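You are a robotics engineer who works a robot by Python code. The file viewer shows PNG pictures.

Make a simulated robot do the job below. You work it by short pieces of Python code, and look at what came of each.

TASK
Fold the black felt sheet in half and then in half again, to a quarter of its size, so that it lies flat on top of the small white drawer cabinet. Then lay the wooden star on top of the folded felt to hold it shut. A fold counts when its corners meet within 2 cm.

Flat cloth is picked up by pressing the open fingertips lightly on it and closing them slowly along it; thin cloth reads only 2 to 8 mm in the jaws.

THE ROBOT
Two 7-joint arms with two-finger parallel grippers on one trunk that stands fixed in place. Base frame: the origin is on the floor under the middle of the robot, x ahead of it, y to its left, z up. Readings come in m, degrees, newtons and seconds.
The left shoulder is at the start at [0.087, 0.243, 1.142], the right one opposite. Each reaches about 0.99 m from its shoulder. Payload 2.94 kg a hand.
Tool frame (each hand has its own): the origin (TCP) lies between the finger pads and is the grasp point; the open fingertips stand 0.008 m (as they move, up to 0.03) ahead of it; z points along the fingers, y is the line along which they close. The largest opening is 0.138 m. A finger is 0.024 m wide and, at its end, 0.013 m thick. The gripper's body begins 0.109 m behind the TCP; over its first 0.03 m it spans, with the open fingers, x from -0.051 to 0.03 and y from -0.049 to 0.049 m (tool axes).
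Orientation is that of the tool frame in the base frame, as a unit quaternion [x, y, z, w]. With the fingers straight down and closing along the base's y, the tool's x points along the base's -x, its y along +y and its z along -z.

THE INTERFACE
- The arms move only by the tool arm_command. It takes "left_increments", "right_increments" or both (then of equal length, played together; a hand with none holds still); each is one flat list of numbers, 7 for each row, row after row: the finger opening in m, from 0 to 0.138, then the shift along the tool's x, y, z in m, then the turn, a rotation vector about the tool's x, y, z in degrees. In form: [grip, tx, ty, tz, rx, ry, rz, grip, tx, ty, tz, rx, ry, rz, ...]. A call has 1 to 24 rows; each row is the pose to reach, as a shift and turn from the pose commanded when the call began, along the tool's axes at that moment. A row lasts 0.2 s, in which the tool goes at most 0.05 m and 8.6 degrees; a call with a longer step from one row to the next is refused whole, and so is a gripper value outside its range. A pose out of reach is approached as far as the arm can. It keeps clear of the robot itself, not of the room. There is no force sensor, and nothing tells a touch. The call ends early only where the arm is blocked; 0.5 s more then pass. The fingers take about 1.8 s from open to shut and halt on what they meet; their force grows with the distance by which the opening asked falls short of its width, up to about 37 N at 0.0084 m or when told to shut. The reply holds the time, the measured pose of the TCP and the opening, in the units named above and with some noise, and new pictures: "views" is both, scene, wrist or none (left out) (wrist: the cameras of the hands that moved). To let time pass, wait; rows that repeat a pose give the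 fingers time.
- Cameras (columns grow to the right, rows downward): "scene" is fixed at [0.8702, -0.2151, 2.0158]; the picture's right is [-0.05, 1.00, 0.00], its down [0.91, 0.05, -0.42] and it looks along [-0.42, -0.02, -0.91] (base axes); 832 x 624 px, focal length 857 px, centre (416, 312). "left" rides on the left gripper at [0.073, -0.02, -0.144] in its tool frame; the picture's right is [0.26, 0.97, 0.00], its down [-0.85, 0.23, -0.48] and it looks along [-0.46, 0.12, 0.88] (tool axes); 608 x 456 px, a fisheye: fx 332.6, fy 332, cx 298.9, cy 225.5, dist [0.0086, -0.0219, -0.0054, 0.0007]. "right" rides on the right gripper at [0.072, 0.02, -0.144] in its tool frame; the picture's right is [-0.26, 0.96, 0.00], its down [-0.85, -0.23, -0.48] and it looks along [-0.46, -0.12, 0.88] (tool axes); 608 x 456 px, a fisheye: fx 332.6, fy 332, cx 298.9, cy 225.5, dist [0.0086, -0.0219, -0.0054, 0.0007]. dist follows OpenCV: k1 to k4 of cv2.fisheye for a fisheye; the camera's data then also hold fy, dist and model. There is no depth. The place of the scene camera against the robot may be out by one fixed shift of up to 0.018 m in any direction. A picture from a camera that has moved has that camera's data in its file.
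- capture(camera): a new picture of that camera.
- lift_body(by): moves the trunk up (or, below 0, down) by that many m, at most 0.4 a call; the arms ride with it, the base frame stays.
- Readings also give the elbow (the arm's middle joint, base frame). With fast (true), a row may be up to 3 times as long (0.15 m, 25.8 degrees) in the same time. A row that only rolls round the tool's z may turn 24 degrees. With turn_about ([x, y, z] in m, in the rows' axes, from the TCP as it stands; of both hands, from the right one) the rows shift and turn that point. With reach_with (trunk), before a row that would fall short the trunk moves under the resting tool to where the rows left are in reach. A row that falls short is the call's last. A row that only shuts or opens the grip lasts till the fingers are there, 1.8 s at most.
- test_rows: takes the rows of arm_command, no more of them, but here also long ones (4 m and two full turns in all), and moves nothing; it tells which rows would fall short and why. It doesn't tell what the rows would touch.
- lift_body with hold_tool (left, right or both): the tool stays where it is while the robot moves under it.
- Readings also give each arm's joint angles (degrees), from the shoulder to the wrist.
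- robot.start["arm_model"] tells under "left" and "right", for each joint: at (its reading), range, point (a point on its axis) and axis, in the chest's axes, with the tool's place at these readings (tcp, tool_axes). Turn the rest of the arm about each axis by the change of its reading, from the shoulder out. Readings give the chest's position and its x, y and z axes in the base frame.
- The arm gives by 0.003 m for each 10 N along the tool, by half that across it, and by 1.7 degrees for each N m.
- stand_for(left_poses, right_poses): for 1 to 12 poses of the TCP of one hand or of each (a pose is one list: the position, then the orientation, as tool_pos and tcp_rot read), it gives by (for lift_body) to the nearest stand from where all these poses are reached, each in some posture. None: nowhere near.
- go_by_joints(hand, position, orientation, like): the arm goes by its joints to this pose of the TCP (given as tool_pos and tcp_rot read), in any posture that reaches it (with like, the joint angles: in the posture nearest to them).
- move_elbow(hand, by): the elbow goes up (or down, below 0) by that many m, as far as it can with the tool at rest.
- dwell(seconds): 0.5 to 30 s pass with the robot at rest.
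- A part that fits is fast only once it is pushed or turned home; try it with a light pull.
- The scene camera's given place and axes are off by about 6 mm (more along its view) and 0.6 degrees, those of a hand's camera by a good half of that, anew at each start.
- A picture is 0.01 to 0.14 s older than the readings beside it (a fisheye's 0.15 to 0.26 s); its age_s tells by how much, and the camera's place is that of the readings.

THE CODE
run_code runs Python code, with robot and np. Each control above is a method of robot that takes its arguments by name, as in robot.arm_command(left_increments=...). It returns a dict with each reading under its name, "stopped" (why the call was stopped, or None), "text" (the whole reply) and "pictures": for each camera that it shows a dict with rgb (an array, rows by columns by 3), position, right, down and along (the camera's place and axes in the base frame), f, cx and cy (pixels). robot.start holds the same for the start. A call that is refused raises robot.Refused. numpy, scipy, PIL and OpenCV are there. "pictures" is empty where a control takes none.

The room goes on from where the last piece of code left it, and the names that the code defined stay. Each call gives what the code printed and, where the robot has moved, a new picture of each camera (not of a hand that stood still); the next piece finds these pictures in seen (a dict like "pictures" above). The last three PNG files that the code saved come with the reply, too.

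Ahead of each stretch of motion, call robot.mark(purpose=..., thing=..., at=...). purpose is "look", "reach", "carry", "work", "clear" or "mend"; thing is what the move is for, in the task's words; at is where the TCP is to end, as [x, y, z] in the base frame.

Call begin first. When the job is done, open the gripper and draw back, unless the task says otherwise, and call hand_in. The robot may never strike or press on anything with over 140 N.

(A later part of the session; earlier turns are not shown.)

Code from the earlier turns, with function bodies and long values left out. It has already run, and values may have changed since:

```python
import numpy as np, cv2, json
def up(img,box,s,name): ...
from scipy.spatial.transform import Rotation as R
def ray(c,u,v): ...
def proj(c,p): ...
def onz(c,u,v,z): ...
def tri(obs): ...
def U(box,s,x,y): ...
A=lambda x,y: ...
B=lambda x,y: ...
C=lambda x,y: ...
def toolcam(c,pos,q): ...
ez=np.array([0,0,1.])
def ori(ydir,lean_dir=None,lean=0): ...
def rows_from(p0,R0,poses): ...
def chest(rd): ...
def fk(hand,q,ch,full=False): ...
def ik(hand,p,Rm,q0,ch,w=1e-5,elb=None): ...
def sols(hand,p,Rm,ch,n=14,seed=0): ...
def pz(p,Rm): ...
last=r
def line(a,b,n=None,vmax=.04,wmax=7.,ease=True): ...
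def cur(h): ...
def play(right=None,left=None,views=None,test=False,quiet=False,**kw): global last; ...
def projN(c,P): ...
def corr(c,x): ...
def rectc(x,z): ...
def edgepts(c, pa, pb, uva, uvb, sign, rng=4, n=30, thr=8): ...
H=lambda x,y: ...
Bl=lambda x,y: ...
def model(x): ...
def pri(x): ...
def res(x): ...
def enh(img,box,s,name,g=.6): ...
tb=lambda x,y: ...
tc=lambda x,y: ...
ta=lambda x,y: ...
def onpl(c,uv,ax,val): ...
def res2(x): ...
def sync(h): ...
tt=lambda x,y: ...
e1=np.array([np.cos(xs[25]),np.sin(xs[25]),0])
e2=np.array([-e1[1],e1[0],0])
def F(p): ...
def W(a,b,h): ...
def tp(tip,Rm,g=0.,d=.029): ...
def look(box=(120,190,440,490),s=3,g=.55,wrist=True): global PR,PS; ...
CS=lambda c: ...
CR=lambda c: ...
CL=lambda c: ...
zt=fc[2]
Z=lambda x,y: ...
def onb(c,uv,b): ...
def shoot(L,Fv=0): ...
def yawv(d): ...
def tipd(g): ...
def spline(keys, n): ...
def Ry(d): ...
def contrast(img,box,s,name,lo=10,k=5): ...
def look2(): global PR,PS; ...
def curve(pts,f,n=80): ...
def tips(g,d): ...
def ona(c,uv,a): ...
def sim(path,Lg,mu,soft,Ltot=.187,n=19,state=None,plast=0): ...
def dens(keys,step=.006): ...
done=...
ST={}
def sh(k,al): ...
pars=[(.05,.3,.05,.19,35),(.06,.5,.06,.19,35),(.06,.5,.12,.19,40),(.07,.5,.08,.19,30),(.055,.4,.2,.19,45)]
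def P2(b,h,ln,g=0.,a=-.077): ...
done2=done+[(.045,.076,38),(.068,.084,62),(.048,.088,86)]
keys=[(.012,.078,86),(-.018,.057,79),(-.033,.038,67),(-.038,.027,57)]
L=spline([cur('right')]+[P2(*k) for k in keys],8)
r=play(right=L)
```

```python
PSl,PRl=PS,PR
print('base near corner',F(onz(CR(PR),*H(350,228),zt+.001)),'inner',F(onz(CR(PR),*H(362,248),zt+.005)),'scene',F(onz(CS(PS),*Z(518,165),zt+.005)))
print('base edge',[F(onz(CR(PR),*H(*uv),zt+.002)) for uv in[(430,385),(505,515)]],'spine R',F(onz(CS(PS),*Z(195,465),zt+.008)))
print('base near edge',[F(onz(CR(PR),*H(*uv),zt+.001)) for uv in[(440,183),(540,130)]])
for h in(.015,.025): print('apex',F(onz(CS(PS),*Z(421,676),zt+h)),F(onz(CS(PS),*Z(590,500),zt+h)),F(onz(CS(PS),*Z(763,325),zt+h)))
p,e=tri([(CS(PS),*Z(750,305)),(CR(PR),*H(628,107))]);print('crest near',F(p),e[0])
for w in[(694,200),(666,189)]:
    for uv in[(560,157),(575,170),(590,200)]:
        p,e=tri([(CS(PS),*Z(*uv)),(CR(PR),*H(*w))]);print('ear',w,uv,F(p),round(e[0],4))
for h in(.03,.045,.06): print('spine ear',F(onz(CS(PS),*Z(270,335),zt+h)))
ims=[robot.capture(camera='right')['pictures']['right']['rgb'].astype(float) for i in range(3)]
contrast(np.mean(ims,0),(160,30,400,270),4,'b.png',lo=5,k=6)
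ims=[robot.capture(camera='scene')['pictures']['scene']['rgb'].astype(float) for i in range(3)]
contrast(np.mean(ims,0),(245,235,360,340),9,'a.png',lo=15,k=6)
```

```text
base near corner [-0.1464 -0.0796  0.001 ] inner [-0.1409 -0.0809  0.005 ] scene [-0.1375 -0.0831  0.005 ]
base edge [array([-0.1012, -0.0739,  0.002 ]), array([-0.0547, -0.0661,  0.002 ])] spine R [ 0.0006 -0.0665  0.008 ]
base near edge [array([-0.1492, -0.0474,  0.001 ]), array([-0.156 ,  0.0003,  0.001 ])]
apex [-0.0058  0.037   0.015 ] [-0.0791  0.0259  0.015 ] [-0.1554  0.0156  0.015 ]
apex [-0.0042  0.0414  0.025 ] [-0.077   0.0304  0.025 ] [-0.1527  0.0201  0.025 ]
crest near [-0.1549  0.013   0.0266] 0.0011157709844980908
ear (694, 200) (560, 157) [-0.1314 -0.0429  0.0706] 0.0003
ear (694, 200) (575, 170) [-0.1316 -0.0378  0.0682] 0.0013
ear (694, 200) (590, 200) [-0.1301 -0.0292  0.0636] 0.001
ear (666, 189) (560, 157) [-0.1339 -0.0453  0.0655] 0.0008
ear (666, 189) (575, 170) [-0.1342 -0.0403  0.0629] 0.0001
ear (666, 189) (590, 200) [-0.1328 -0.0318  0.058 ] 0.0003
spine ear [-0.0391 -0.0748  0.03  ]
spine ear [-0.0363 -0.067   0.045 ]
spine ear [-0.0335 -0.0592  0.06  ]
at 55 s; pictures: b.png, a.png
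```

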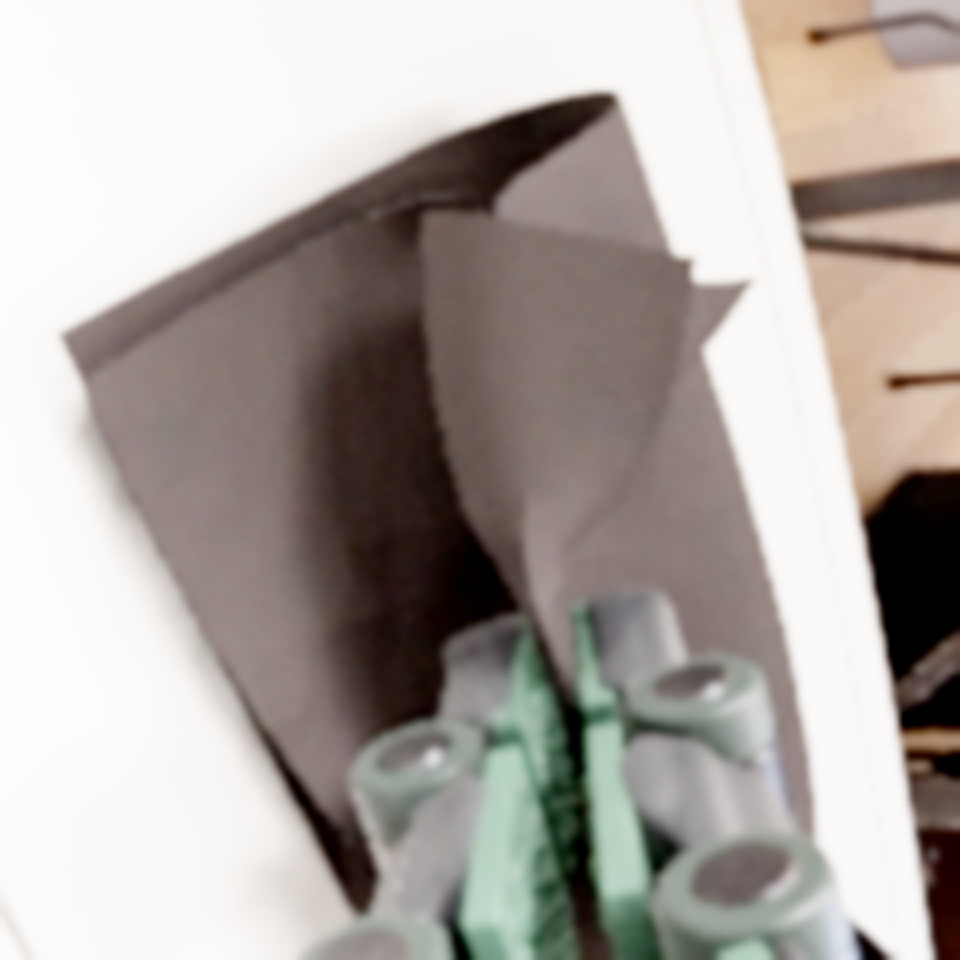

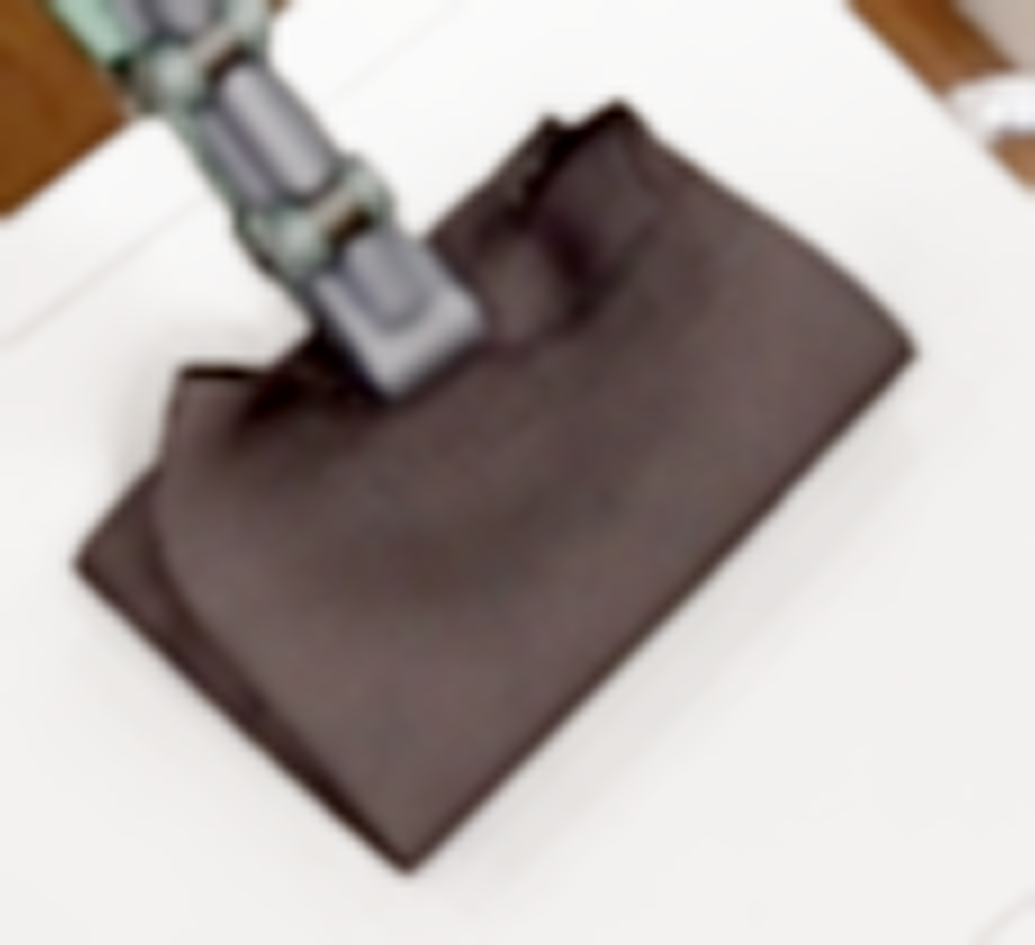

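```python
def frame(a,b,deg):
    global O2,u2,v2
    t=np.radians(deg);O2=W(a,b,0);u2=e1*np.cos(t)+e2*np.sin(t);v2=np.cross(ez,u2)
frame(-.146,-.081,7)
def V(u,v,h): return O2+u2*u+v2*v+ez*h
def FV(p): d=np.array(p)-O2;return np.array([d@u2,d@v2,d[2]])
def fing(side,u,v,h,ln,g,yaw=0.):
    # pose with the inner tip edge of finger L (+1, fold side) or R (-1) at (u,v,h); ln>0 leans to the right
    Rm=R.from_rotvec(ez*np.radians(yaw))*ori(v2,-v2,ln)
    return (g,V(u,v,h)-Rm.apply([0,side*max(g,.004)/2,tipd(max(g,.004))]),Rm)
u0=.0737
L=[fing(1,u0,.036,h,ln,g,y) for h,ln,g,y in((.026,51,0,-6),(.023,44,0,-4.5),(.020,37,0,-3),(.016,30,0,-2),(.012,23,0,-1),(.009,16,0,0),(.007,9,.008,0),(.005,3,.014,0),(.0035,0,.022,0),(.003,0,.034,0),(.003,0,.047,0),(.003,0,.06,0),(.003,0,.06,0))]
print(play(right=L,test=True))
r=play(right=L);print(FV(r['right_tool_pos']))
def look3():
    global PS,PR
    ps=[robot.capture(camera='scene')['pictures']['scene'] for i in range(2)];PS=ps[0]
    contrast(np.mean([p['rgb'] for p in ps],0),(245,235,360,340),9,'a.png',lo=15,k=6)
    pr=[robot.capture(camera='right')['pictures']['right'] for i in range(2)];PR=pr[0]
    contrast(np.mean([p['rgb'] for p in pr],0),(140,20,460,320),3.5,'b.png',lo=5,k=5)
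Z9=lambda x,y:U((245,235),9,x,y);H3=lambda x,y:U((140,20),3.5,x,y)
look3()
```

```text
every row is in reach
right t 57.7 pos [ 0.1685 -0.5062  0.6534] err mm [-0.7 -1.1  2.5] rot err [ 0.32 -0.11  0.29] grip 0.0595 q [-32.8, 62.0, -22.2, 115.4, 37.5, -55.1, 67.0]
[0.0738 0.0047 0.0342]
at 58 s; pictures: scene, right, a.png, b.png
```

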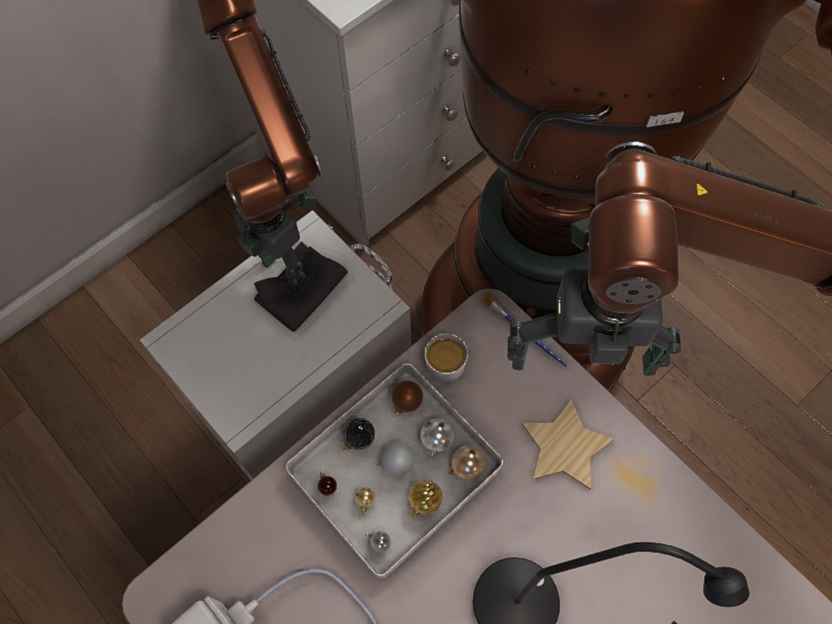

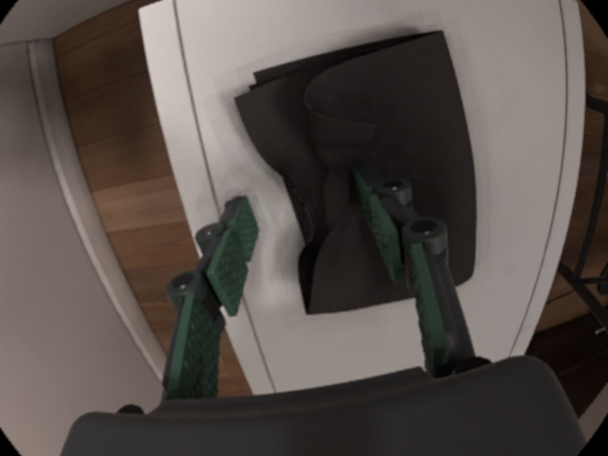

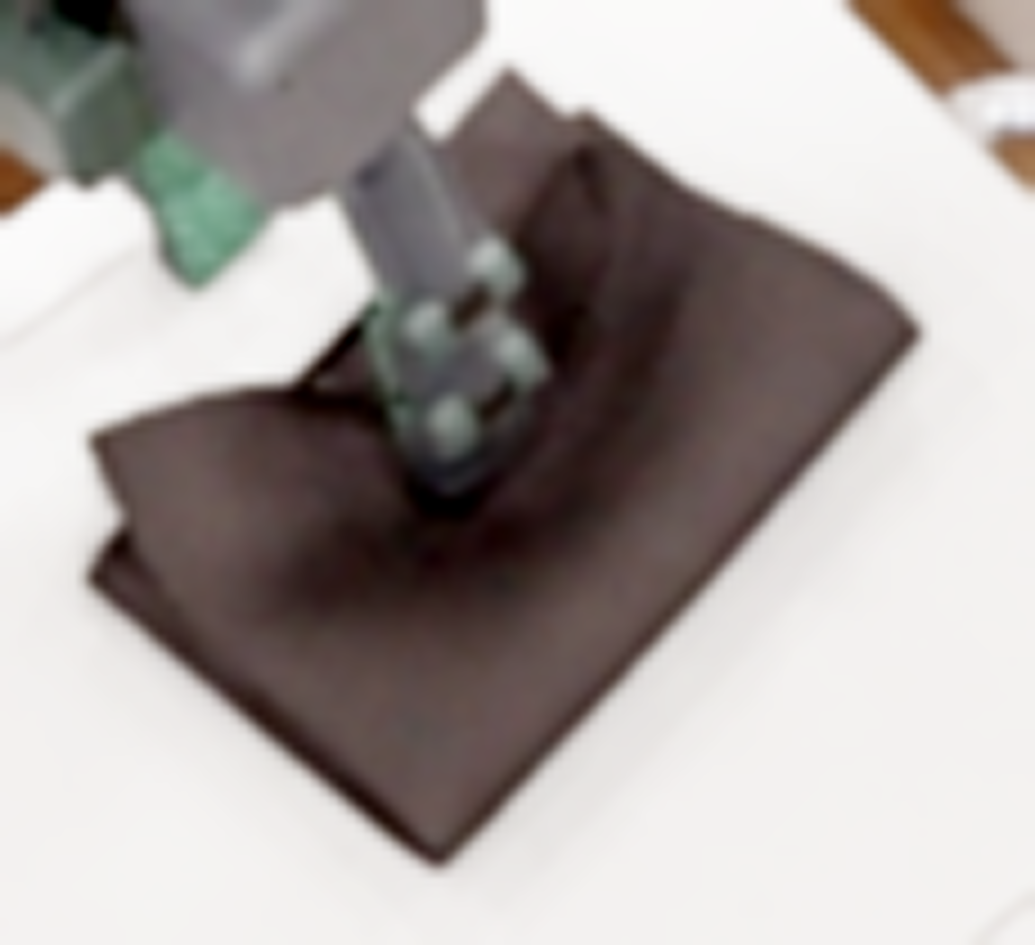

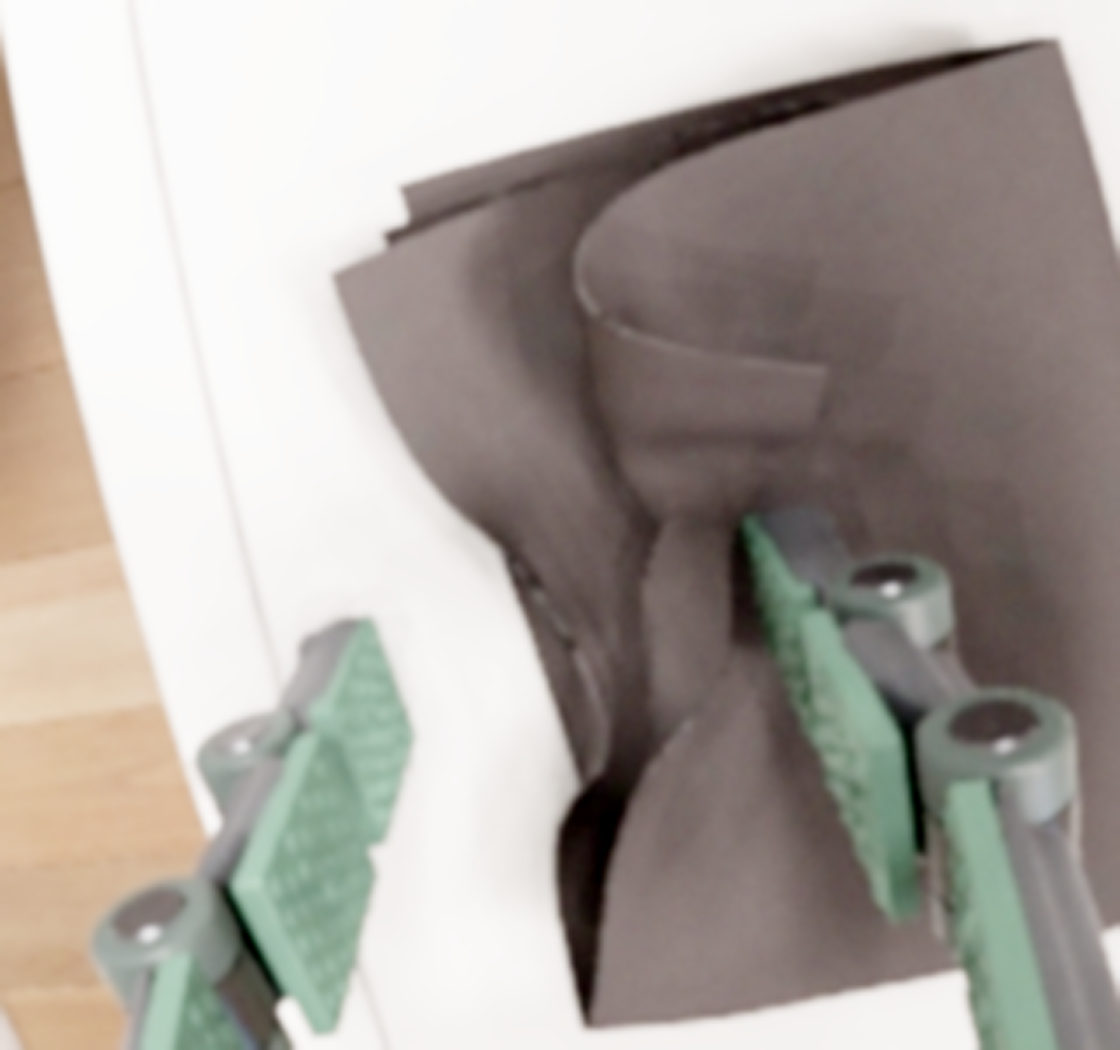

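```python
PSm,PRm=PS,PR
def T(s,w):
    p,e=tri([(CS(PS),*Z9(*s)),(CR(PR),*H3(*w))]);return FV(p),round(float(e[0]),4)
def RW(w,h): return FV(onz(CR(PR),*H3(*w),zt+h))
def RS(s,h): return FV(onz(CS(PS),*Z9(*s),zt+h))
print('base outer',RW((401,186),.001),RS((585,108),.001))
print('base inner',RW((385,235),.005))
print('flap inner',T((510,66),(333,272)))
for s in[(585,145),(605,205),(600,250)]: print('flap outer',s,T(s,(827,369)))
print('spine flap corner',T((90,438),(590,1025)),'spine base',RS((85,578),.006))
print('apex near',T((920,332),(1057,42)),RS((920,332),.012),'apex spine',RS((440,868),.012))
for w in[(730,520),(728,600),(725,670),(650,570),(645,650),(575,260),(600,320)]: print(w,[RW(w,h) for h in(.008,.018,.03)])
contrast(PR['rgb'],(270,80,400,260),6,'b.png',lo=10,k=8)
```

```text
base outer [0.0003 0.0001 0.001 ] [ 0.0016 -0.0007  0.001 ]
base inner [ 0.0067 -0.0037  0.005 ]
flap inner (array([ 0.0096, -0.0105,  0.0178]), 0.0008)
flap outer (585, 145) (array([0.0286, 0.0411, 0.0725]), 0.0025)
flap outer (605, 205) (array([0.0315, 0.0449, 0.0559]), 0.0012)
flap outer (600, 250) (array([0.035 , 0.0463, 0.044 ]), 0.0022)
spine flap corner (array([ 0.1309, -0.0056,  0.0356]), 0.0009) spine base [0.147  0.0006 0.006 ]
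apex near (array([-0.0008,  0.0951,  0.0177]), 0.0006) [-0.0021  0.0926  0.012 ] apex spine [0.1469 0.1021 0.012 ]
(730, 520) [array([0.0616, 0.035 , 0.008 ]), array([0.0581, 0.0344, 0.018 ]), array([0.0539, 0.0336, 0.03  ])]
(728, 600) [array([0.0745, 0.0321, 0.008 ]), array([0.0702, 0.0316, 0.018 ]), array([0.0651, 0.031 , 0.03  ])]
(725, 670) [array([0.0864, 0.0292, 0.008 ]), array([0.0814, 0.0289, 0.018 ]), array([0.0754, 0.0285, 0.03  ])]
(650, 570) [array([0.0666, 0.0212, 0.008 ]), array([0.0628, 0.0214, 0.018 ]), array([0.0582, 0.0216, 0.03  ])]
(645, 650) [array([0.0797, 0.0174, 0.008 ]), array([0.0751, 0.0178, 0.018 ]), array([0.0696, 0.0183, 0.03  ])]
(575, 260) [array([0.0175, 0.0219, 0.008 ]), array([0.0166, 0.022 , 0.018 ]), array([0.0155, 0.0222, 0.03  ])]
(600, 320) [array([0.0269, 0.0232, 0.008 ]), array([0.0255, 0.0232, 0.018 ]), array([0.0237, 0.0233, 0.03  ])]
at 58 s; pictures: b.png
```

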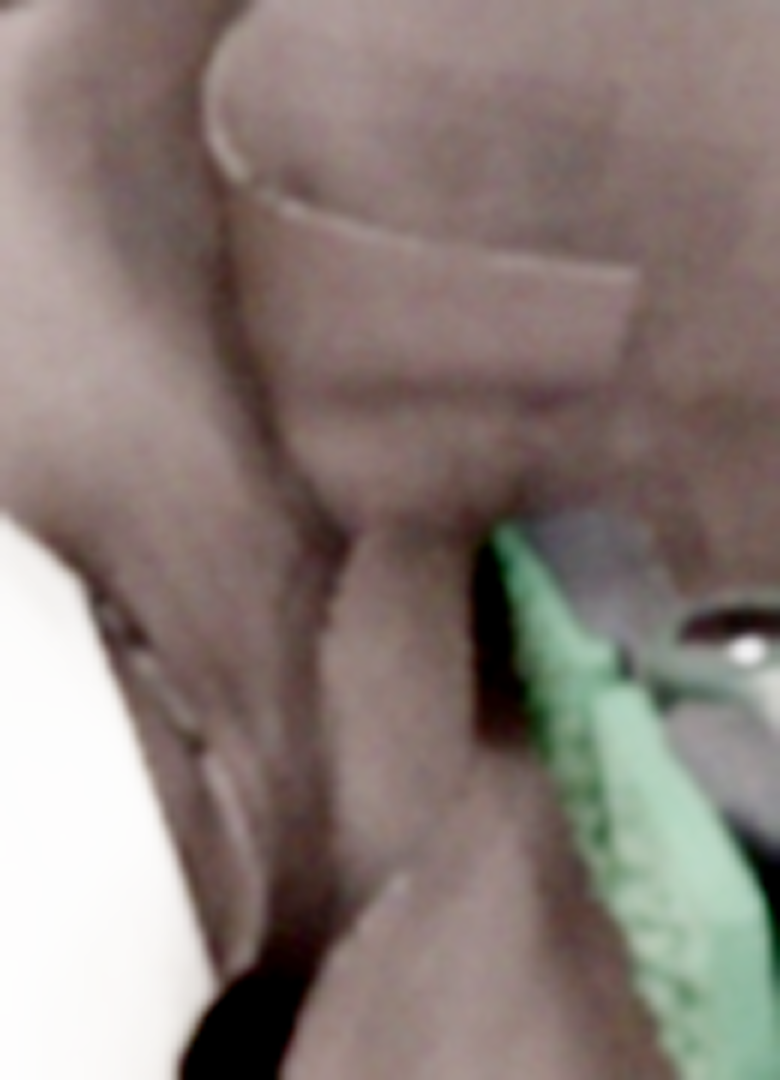

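```python
def rock(v,h,ln,g,u=None):
    # L's back edge at (v,h), hand leaning left by ln
    t=np.radians(ln);return fing(1,u0 if u is None else u,v-.012*np.cos(t),h+.012*np.sin(t),-ln,g)
L=[rock(.048,.0035,ln,.06) for ln in(5,12,19,26,30)]
print(play(right=L,test=True))
r=play(right=L);print(FV(r['right_tool_pos']))
look3()
```

```text
every row is in reach
right t 59.2 pos [ 0.1814 -0.4907  0.6686] err mm [-0.2 -1.3  0.1] rot err [0.24 0.05 0.35] grip 0.0595 q [-12.9, 53.3, -37.9, 114.1, 25.1, -97.0, 80.4]
[0.0744 0.0248 0.0494]
at 59 s; pictures: scene, right, a.png, b.png
```

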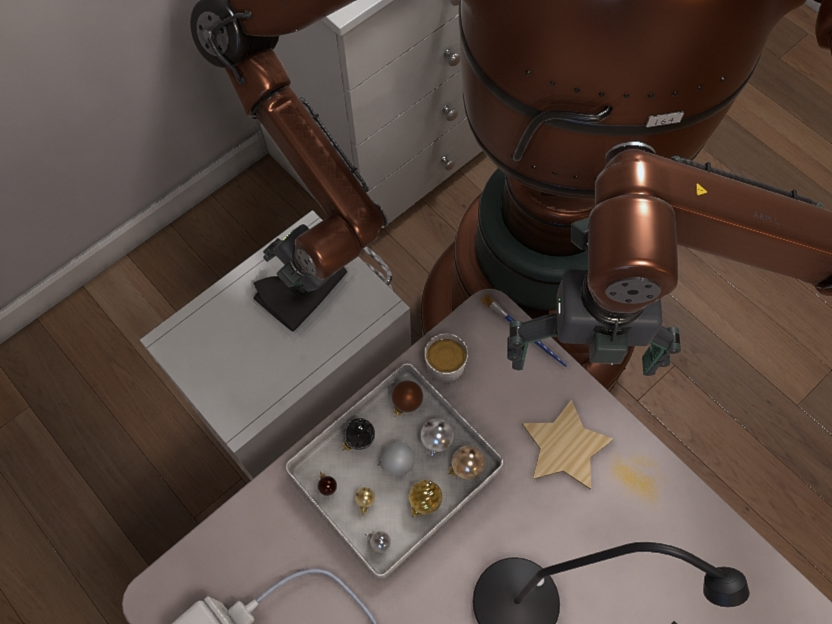

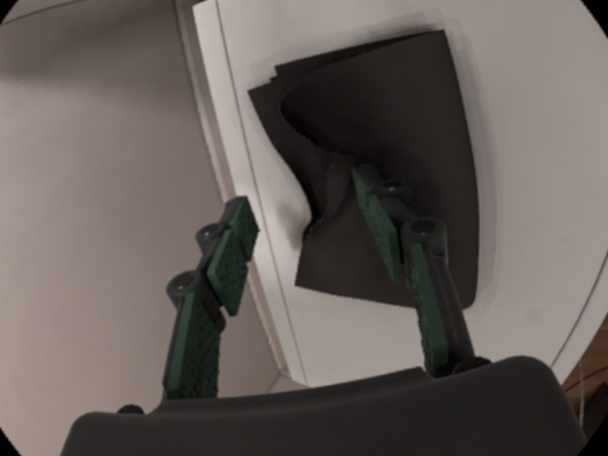

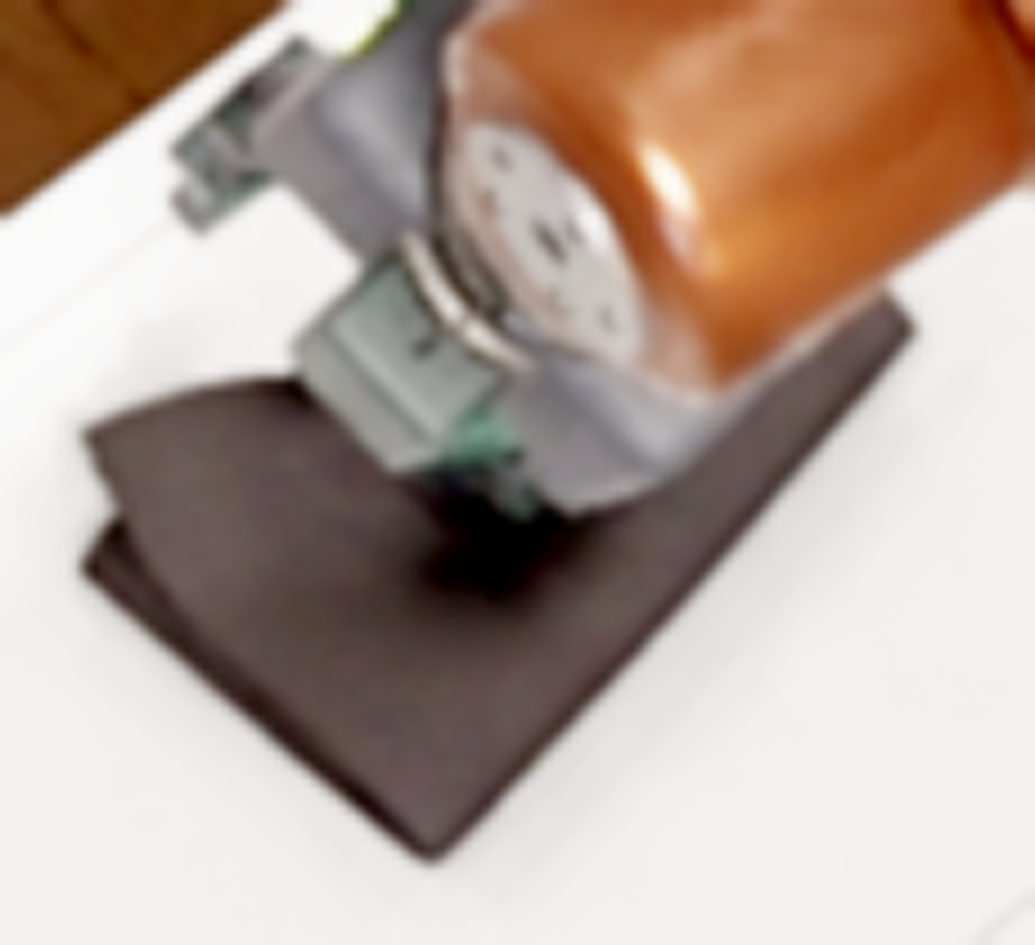

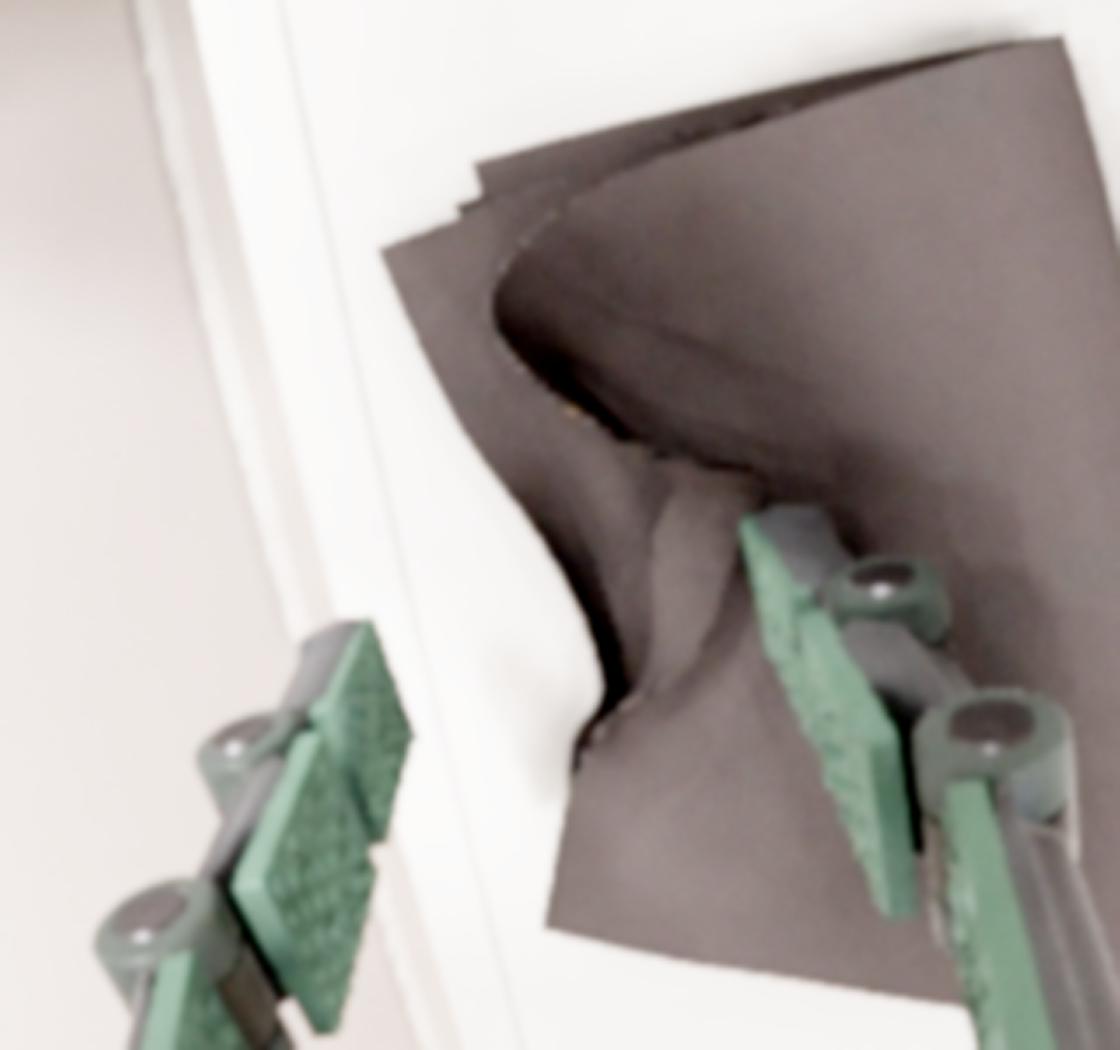

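```python
PSn,PRn=PS,PR
L=[rock(v,h,ln,g) for v,h,ln,g in((.048,.007,24,.06),(.048,.013,17,.06),(.049,.02,9,.06),(.05,.026,3,.06),(.05,.029,0,.06))]
r=play(right=L);print(FV(r['right_tool_pos']))
look3()
```

```text
right t 60.5 pos [ 0.1704 -0.5052  0.6772] err mm [-0.1 -1.7  0.3] rot err [-0.07  0.15  0.29] grip 0.0595 q [-34.9, 64.4, -19.7, 119.6, 38.4, -57.2, 68.7]
[0.0747 0.0066 0.058 ]
at 61 s; pictures: scene, right, a.png, b.png
```

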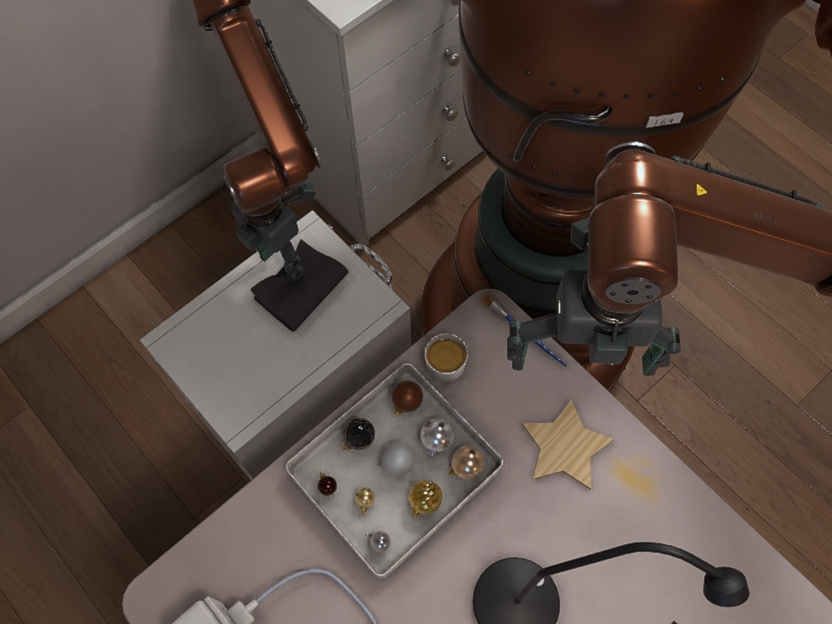

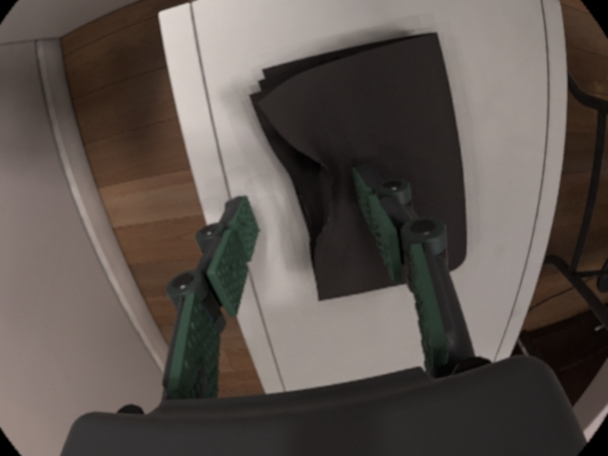

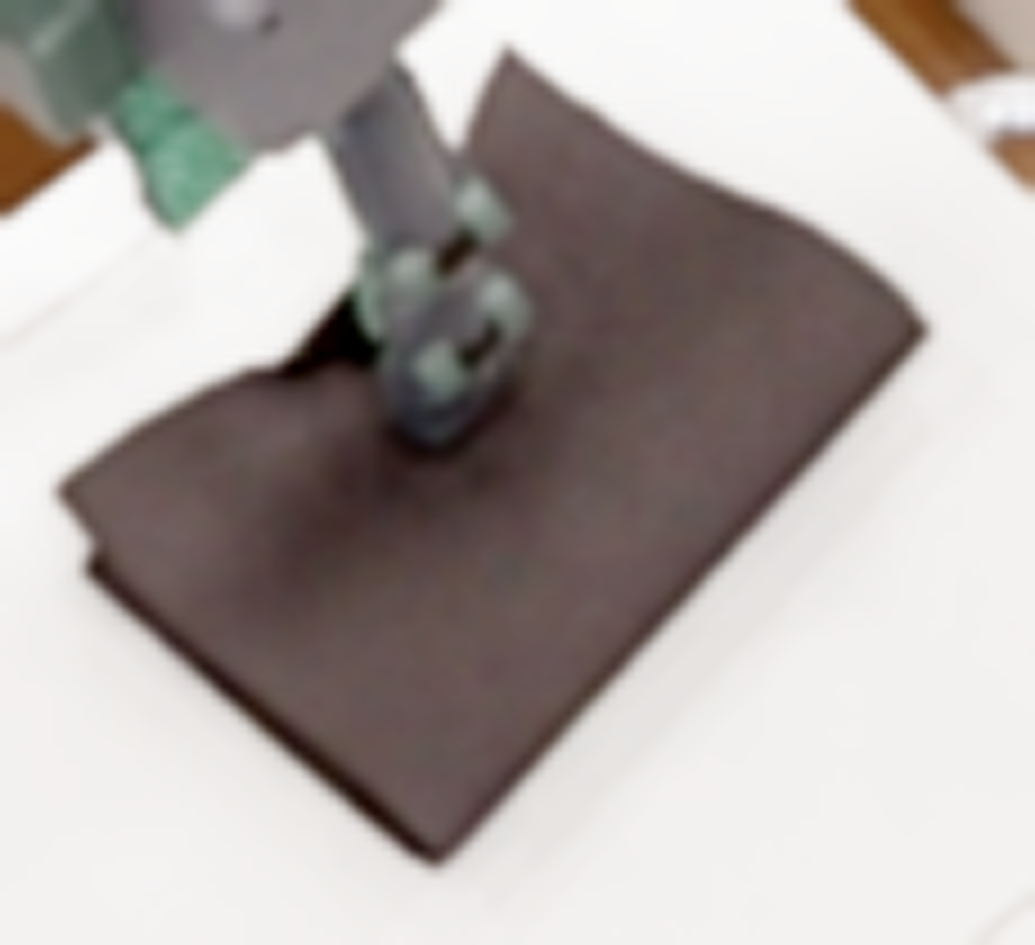

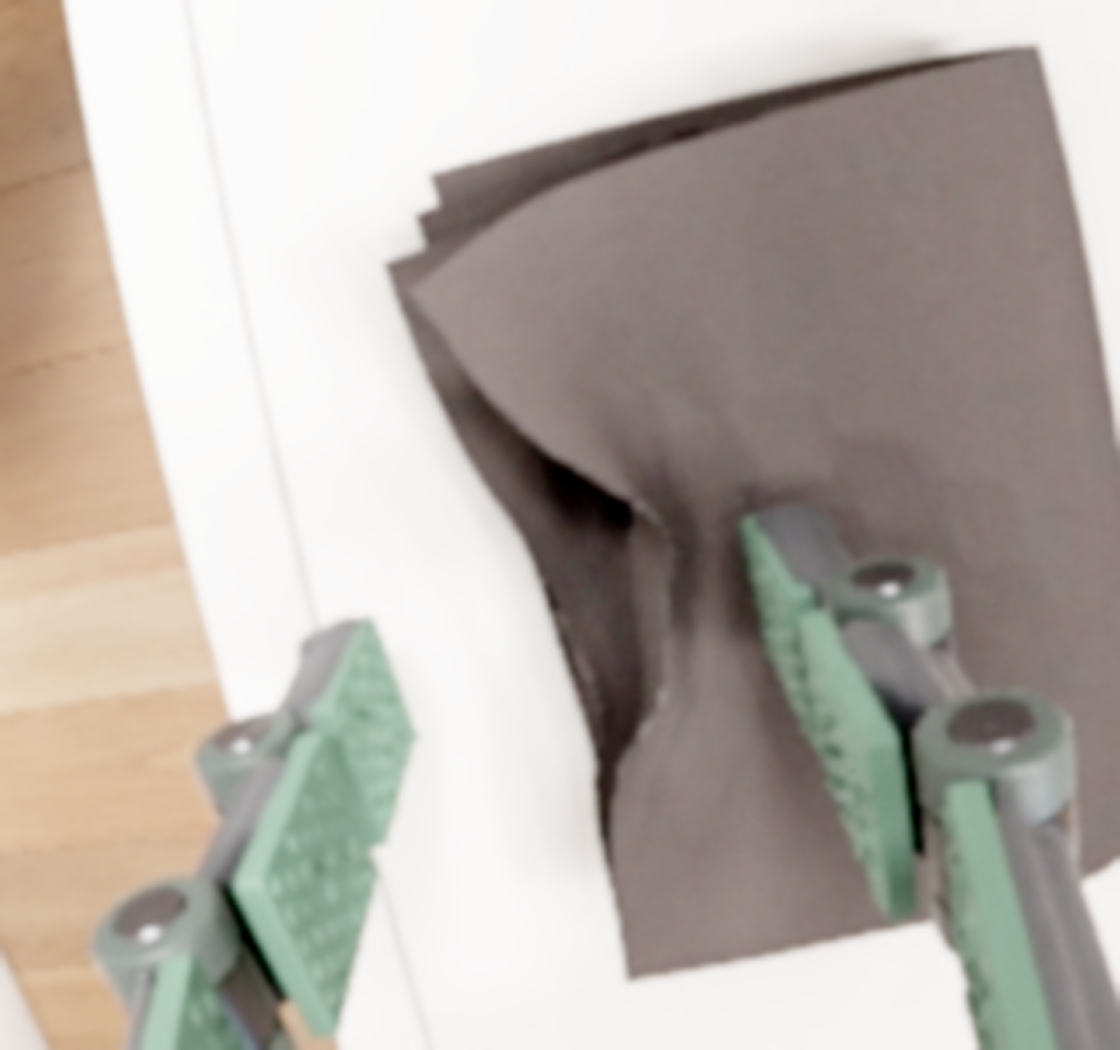

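```python
PSo,PRo=PS,PR
print('base outer',RW((432,175),.001))
print('base inner',[RW((417,215),h) for h in(.004,.01)])
print('flap inner',[RW((386,263),h) for h in(.01,.018,.025)])
print('flap outer',T((507,45),(408,290)))
print('spine flap corner',T((57,491),(628,979)),'spine base',RS((85,572),.006))
print('apex near',T((930,330),(1038,46)),'apex spine',RS((440,868),.012))
def match(spts,wpts):
    cw=curve(wpts,H3,150)
    for s in spts:
        b=min((tri([(CS(PS),*Z9(*s)),(CR(PR),*w)]) for w in cw),key=lambda t:t[1][0]);print('  ',s,FV(b[0]),round(b[1][0],4))
print('near edge');match([(550,95),(620,135),(700,178),(790,215),(860,260),(905,300)],[(408,290),(470,240),(550,190),(650,158),(800,108),(930,68),(1038,46)])
print('right edge');match([(130,435),(200,395),(260,375),(340,368)],[(628,979),(618,900),(612,820),(622,765),(655,710),(668,670),(668,600)])
print(FV(np.array(last['right_tool_pos'])-ez*.0287))
```

```text
base outer [-0.0008  0.0003  0.001 ]
base inner [array([ 0.0051, -0.0037,  0.004 ]), array([ 0.005 , -0.0028,  0.01  ])]
flap inner [array([ 0.0113, -0.01  ,  0.01  ]), array([ 0.0109, -0.0085,  0.018 ]), array([ 0.0106, -0.0073,  0.025 ])]
flap outer (array([ 0.0145, -0.0026,  0.0423]), 0.0004)
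spine flap corner (array([ 0.1435, -0.0025,  0.0354]), 0.0006) spine base [ 0.146  -0.0003  0.006 ]
apex near (array([-0.001 ,  0.0984,  0.0227]), 0.0007) apex spine [0.1469 0.1021 0.012 ]
near edge
   (550, 95) [0.0118 0.0031 0.0248] 0.0001
   (620, 135) [0.007  0.0177 0.0186] 0.0001
   (700, 178) [0.0051 0.0391 0.0231] 0.0
   (790, 215) [0.0018 0.0623 0.0309] 0.0
   (860, 260) [-0.0004  0.0795  0.0295] 0.0
   (905, 300) [-0.0012  0.0907  0.025 ] 0.0
right edge
   (130, 435) [0.126  0.0004 0.0383] 0.0
   (200, 395) [0.1097 0.0028 0.0346] 0.0001
   (260, 375) [0.0982 0.0078 0.0328] 0.0
   (340, 368) [0.0861 0.0178 0.0308] 0.0
[0.0747 0.0066 0.0293]
at 61 s; pictures: none, as the robot has not moved
```

```python
L=[rock(v,h,0,g) for v,h,g in((.05,.036,.064),(.05,.044,.068))]
r=play(right=L);print(FV(r['right_tool_pos']))
look3()
```

```text
right t 61.4 pos [ 0.1682 -0.5058  0.691 ] err mm [0.2 0.9 0. ] rot err [-0.11  0.04  0.29] grip 0.0678 q [-36.8, 65.9, -18.0, 121.6, 39.1, -57.2, 69.1]
[0.0733 0.0048 0.0718]
at 62 s; pictures: scene, right, a.png, b.png
```

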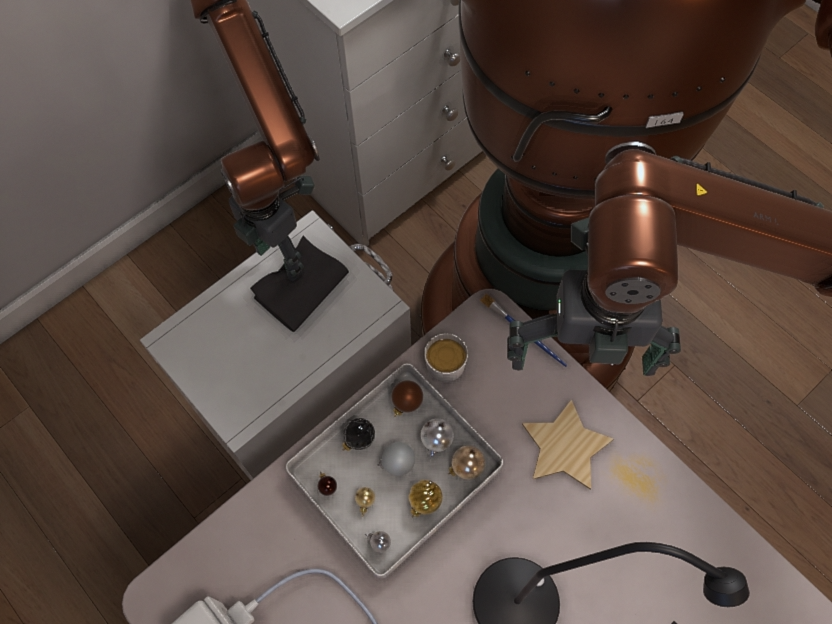

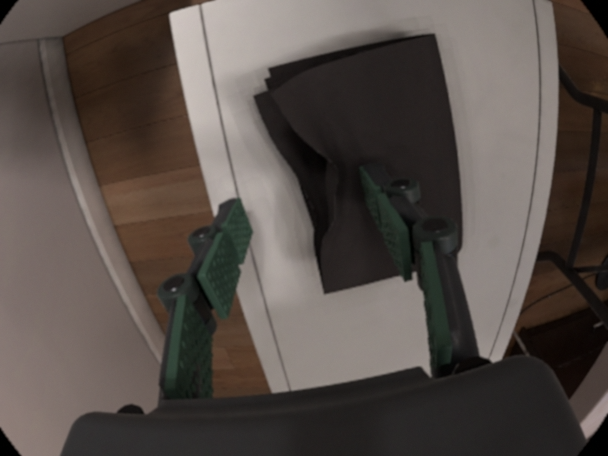

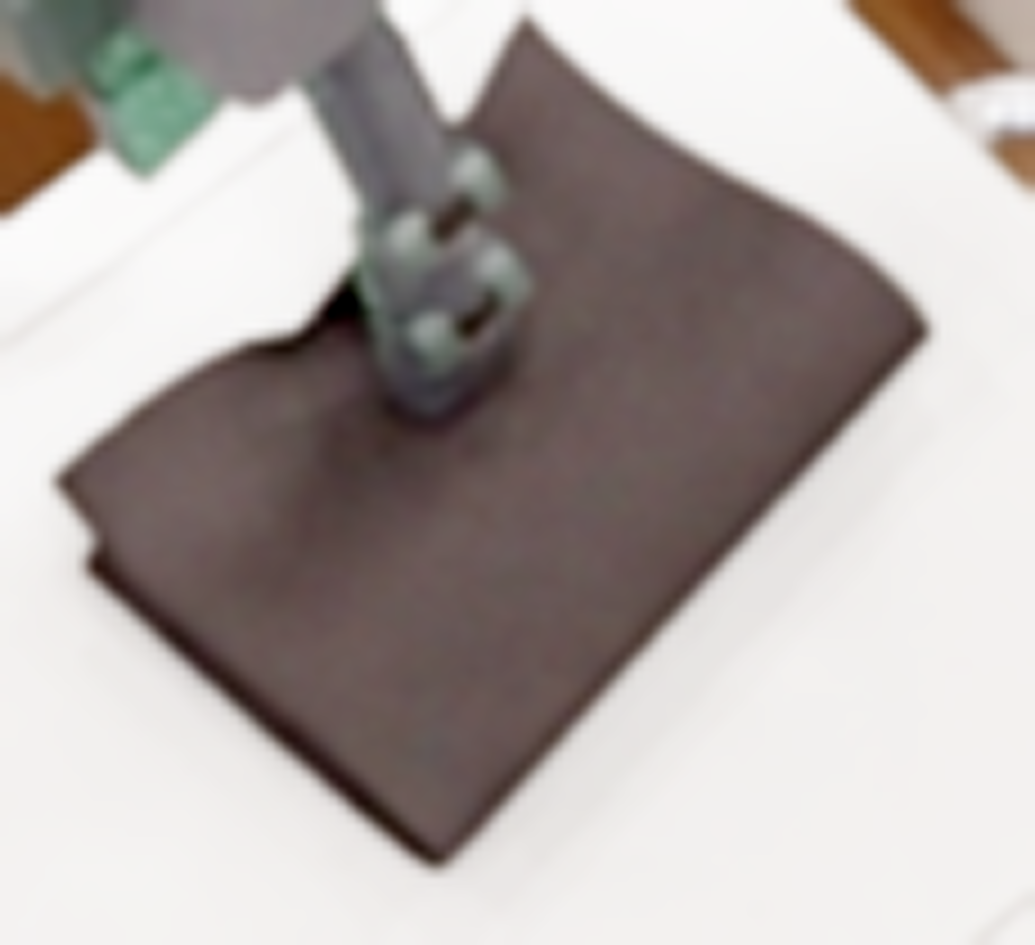

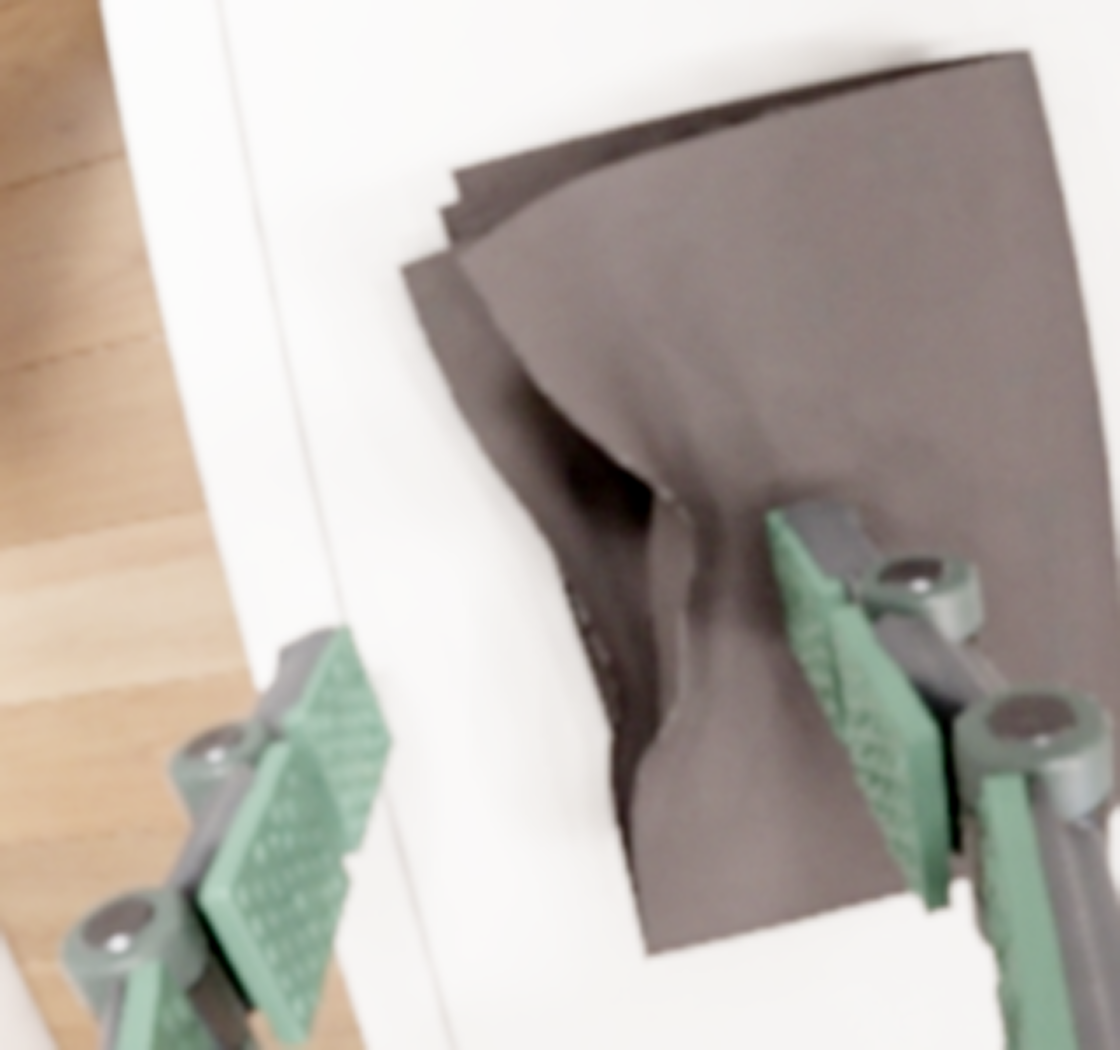

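```python
PSp,PRp=PS,PR
print('flap outer',T((526,15),(458,257)))
print('flap inner',[RW((400,267),h) for h in(.01,.018,.025)])
print('spine flap corner',T((54,481),(648,956)))
print('near edge');match([(560,60),(640,122),(720,168),(800,210),(865,258),(905,298)],[(458,257),(520,210),(590,178),(680,146),(800,105),(930,68),(1030,50)])
print('right edge');match([(130,415),(200,368),(255,347),(305,340),(345,320)],[(648,956),(635,880),(635,800),(650,750),(678,700),(690,620),(692,540)])
```

```text
flap outer (array([0.0114, 0.0028, 0.0568]), 0.0007)
flap inner [array([ 0.0127, -0.0124,  0.01  ]), array([ 0.0122, -0.0111,  0.018 ]), array([ 0.0118, -0.0099,  0.025 ])]
spine flap corner (array([ 0.1438, -0.0009,  0.0424]), 0.0008)
near edge
   (560, 60) [0.0095 0.0064 0.04  ] 0.0001
   (640, 122) [0.0056 0.0235 0.0291] 0.0001
   (720, 168) [0.0032 0.0443 0.0311] 0.0001
   (800, 210) [0.0004 0.064  0.033 ] 0.0001
   (865, 258) [-0.0012  0.0802  0.0301] 0.0
   (905, 298) [-0.0018  0.0901  0.0242] 0.0
right edge
   (130, 415) [0.1249 0.0015 0.0469] 0.0001
   (200, 368) [0.1085 0.0046 0.0469] 0.0001
   (255, 347) [0.098  0.0093 0.0465] 0.0001
   (305, 340) [0.0903 0.0156 0.0463] 0.0
   (345, 320) [0.0824 0.0193 0.048 ] 0.0001
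at 62 s; pictures: none, as the robot has not moved
```

```python
robot.mark(purpose='work',thing='black felt sheet',at=[float(v) for v in fing(1,u0,.099,.003,-3,.04)[1]])
L=[fing(1,u0,v,h,-ln,g) for v,h,ln,g in((.040,.046,7,.068),(.046,.047,14,.066),(.058,.047,19,.058),(.073,.046,20,.047),(.083,.042,17,.04),(.083,.034,12,.04),(.084,.027,8,.04),(.089,.020,6,.04),(.095,.013,4,.04),(.099,.007,3,.04),(.099,.0035,3,.04))]
print(play(right=L,test=True))
r=play(right=L);print(FV(r['right_tool_pos']))
look3()
```

```text
every row is in reach
right t 64.1 pos [ 0.2148 -0.4453  0.6558] err mm [-0.6  1.2  2.2] rot err [-0.15 -0.01  0.25] grip 0.0395 q [-22.6, 56.4, -28.5, 118.4, 31.5, -69.1, 74.5]
[0.0725 0.0812 0.0366]
at 64 s; pictures: scene, right, a.png, b.png
```

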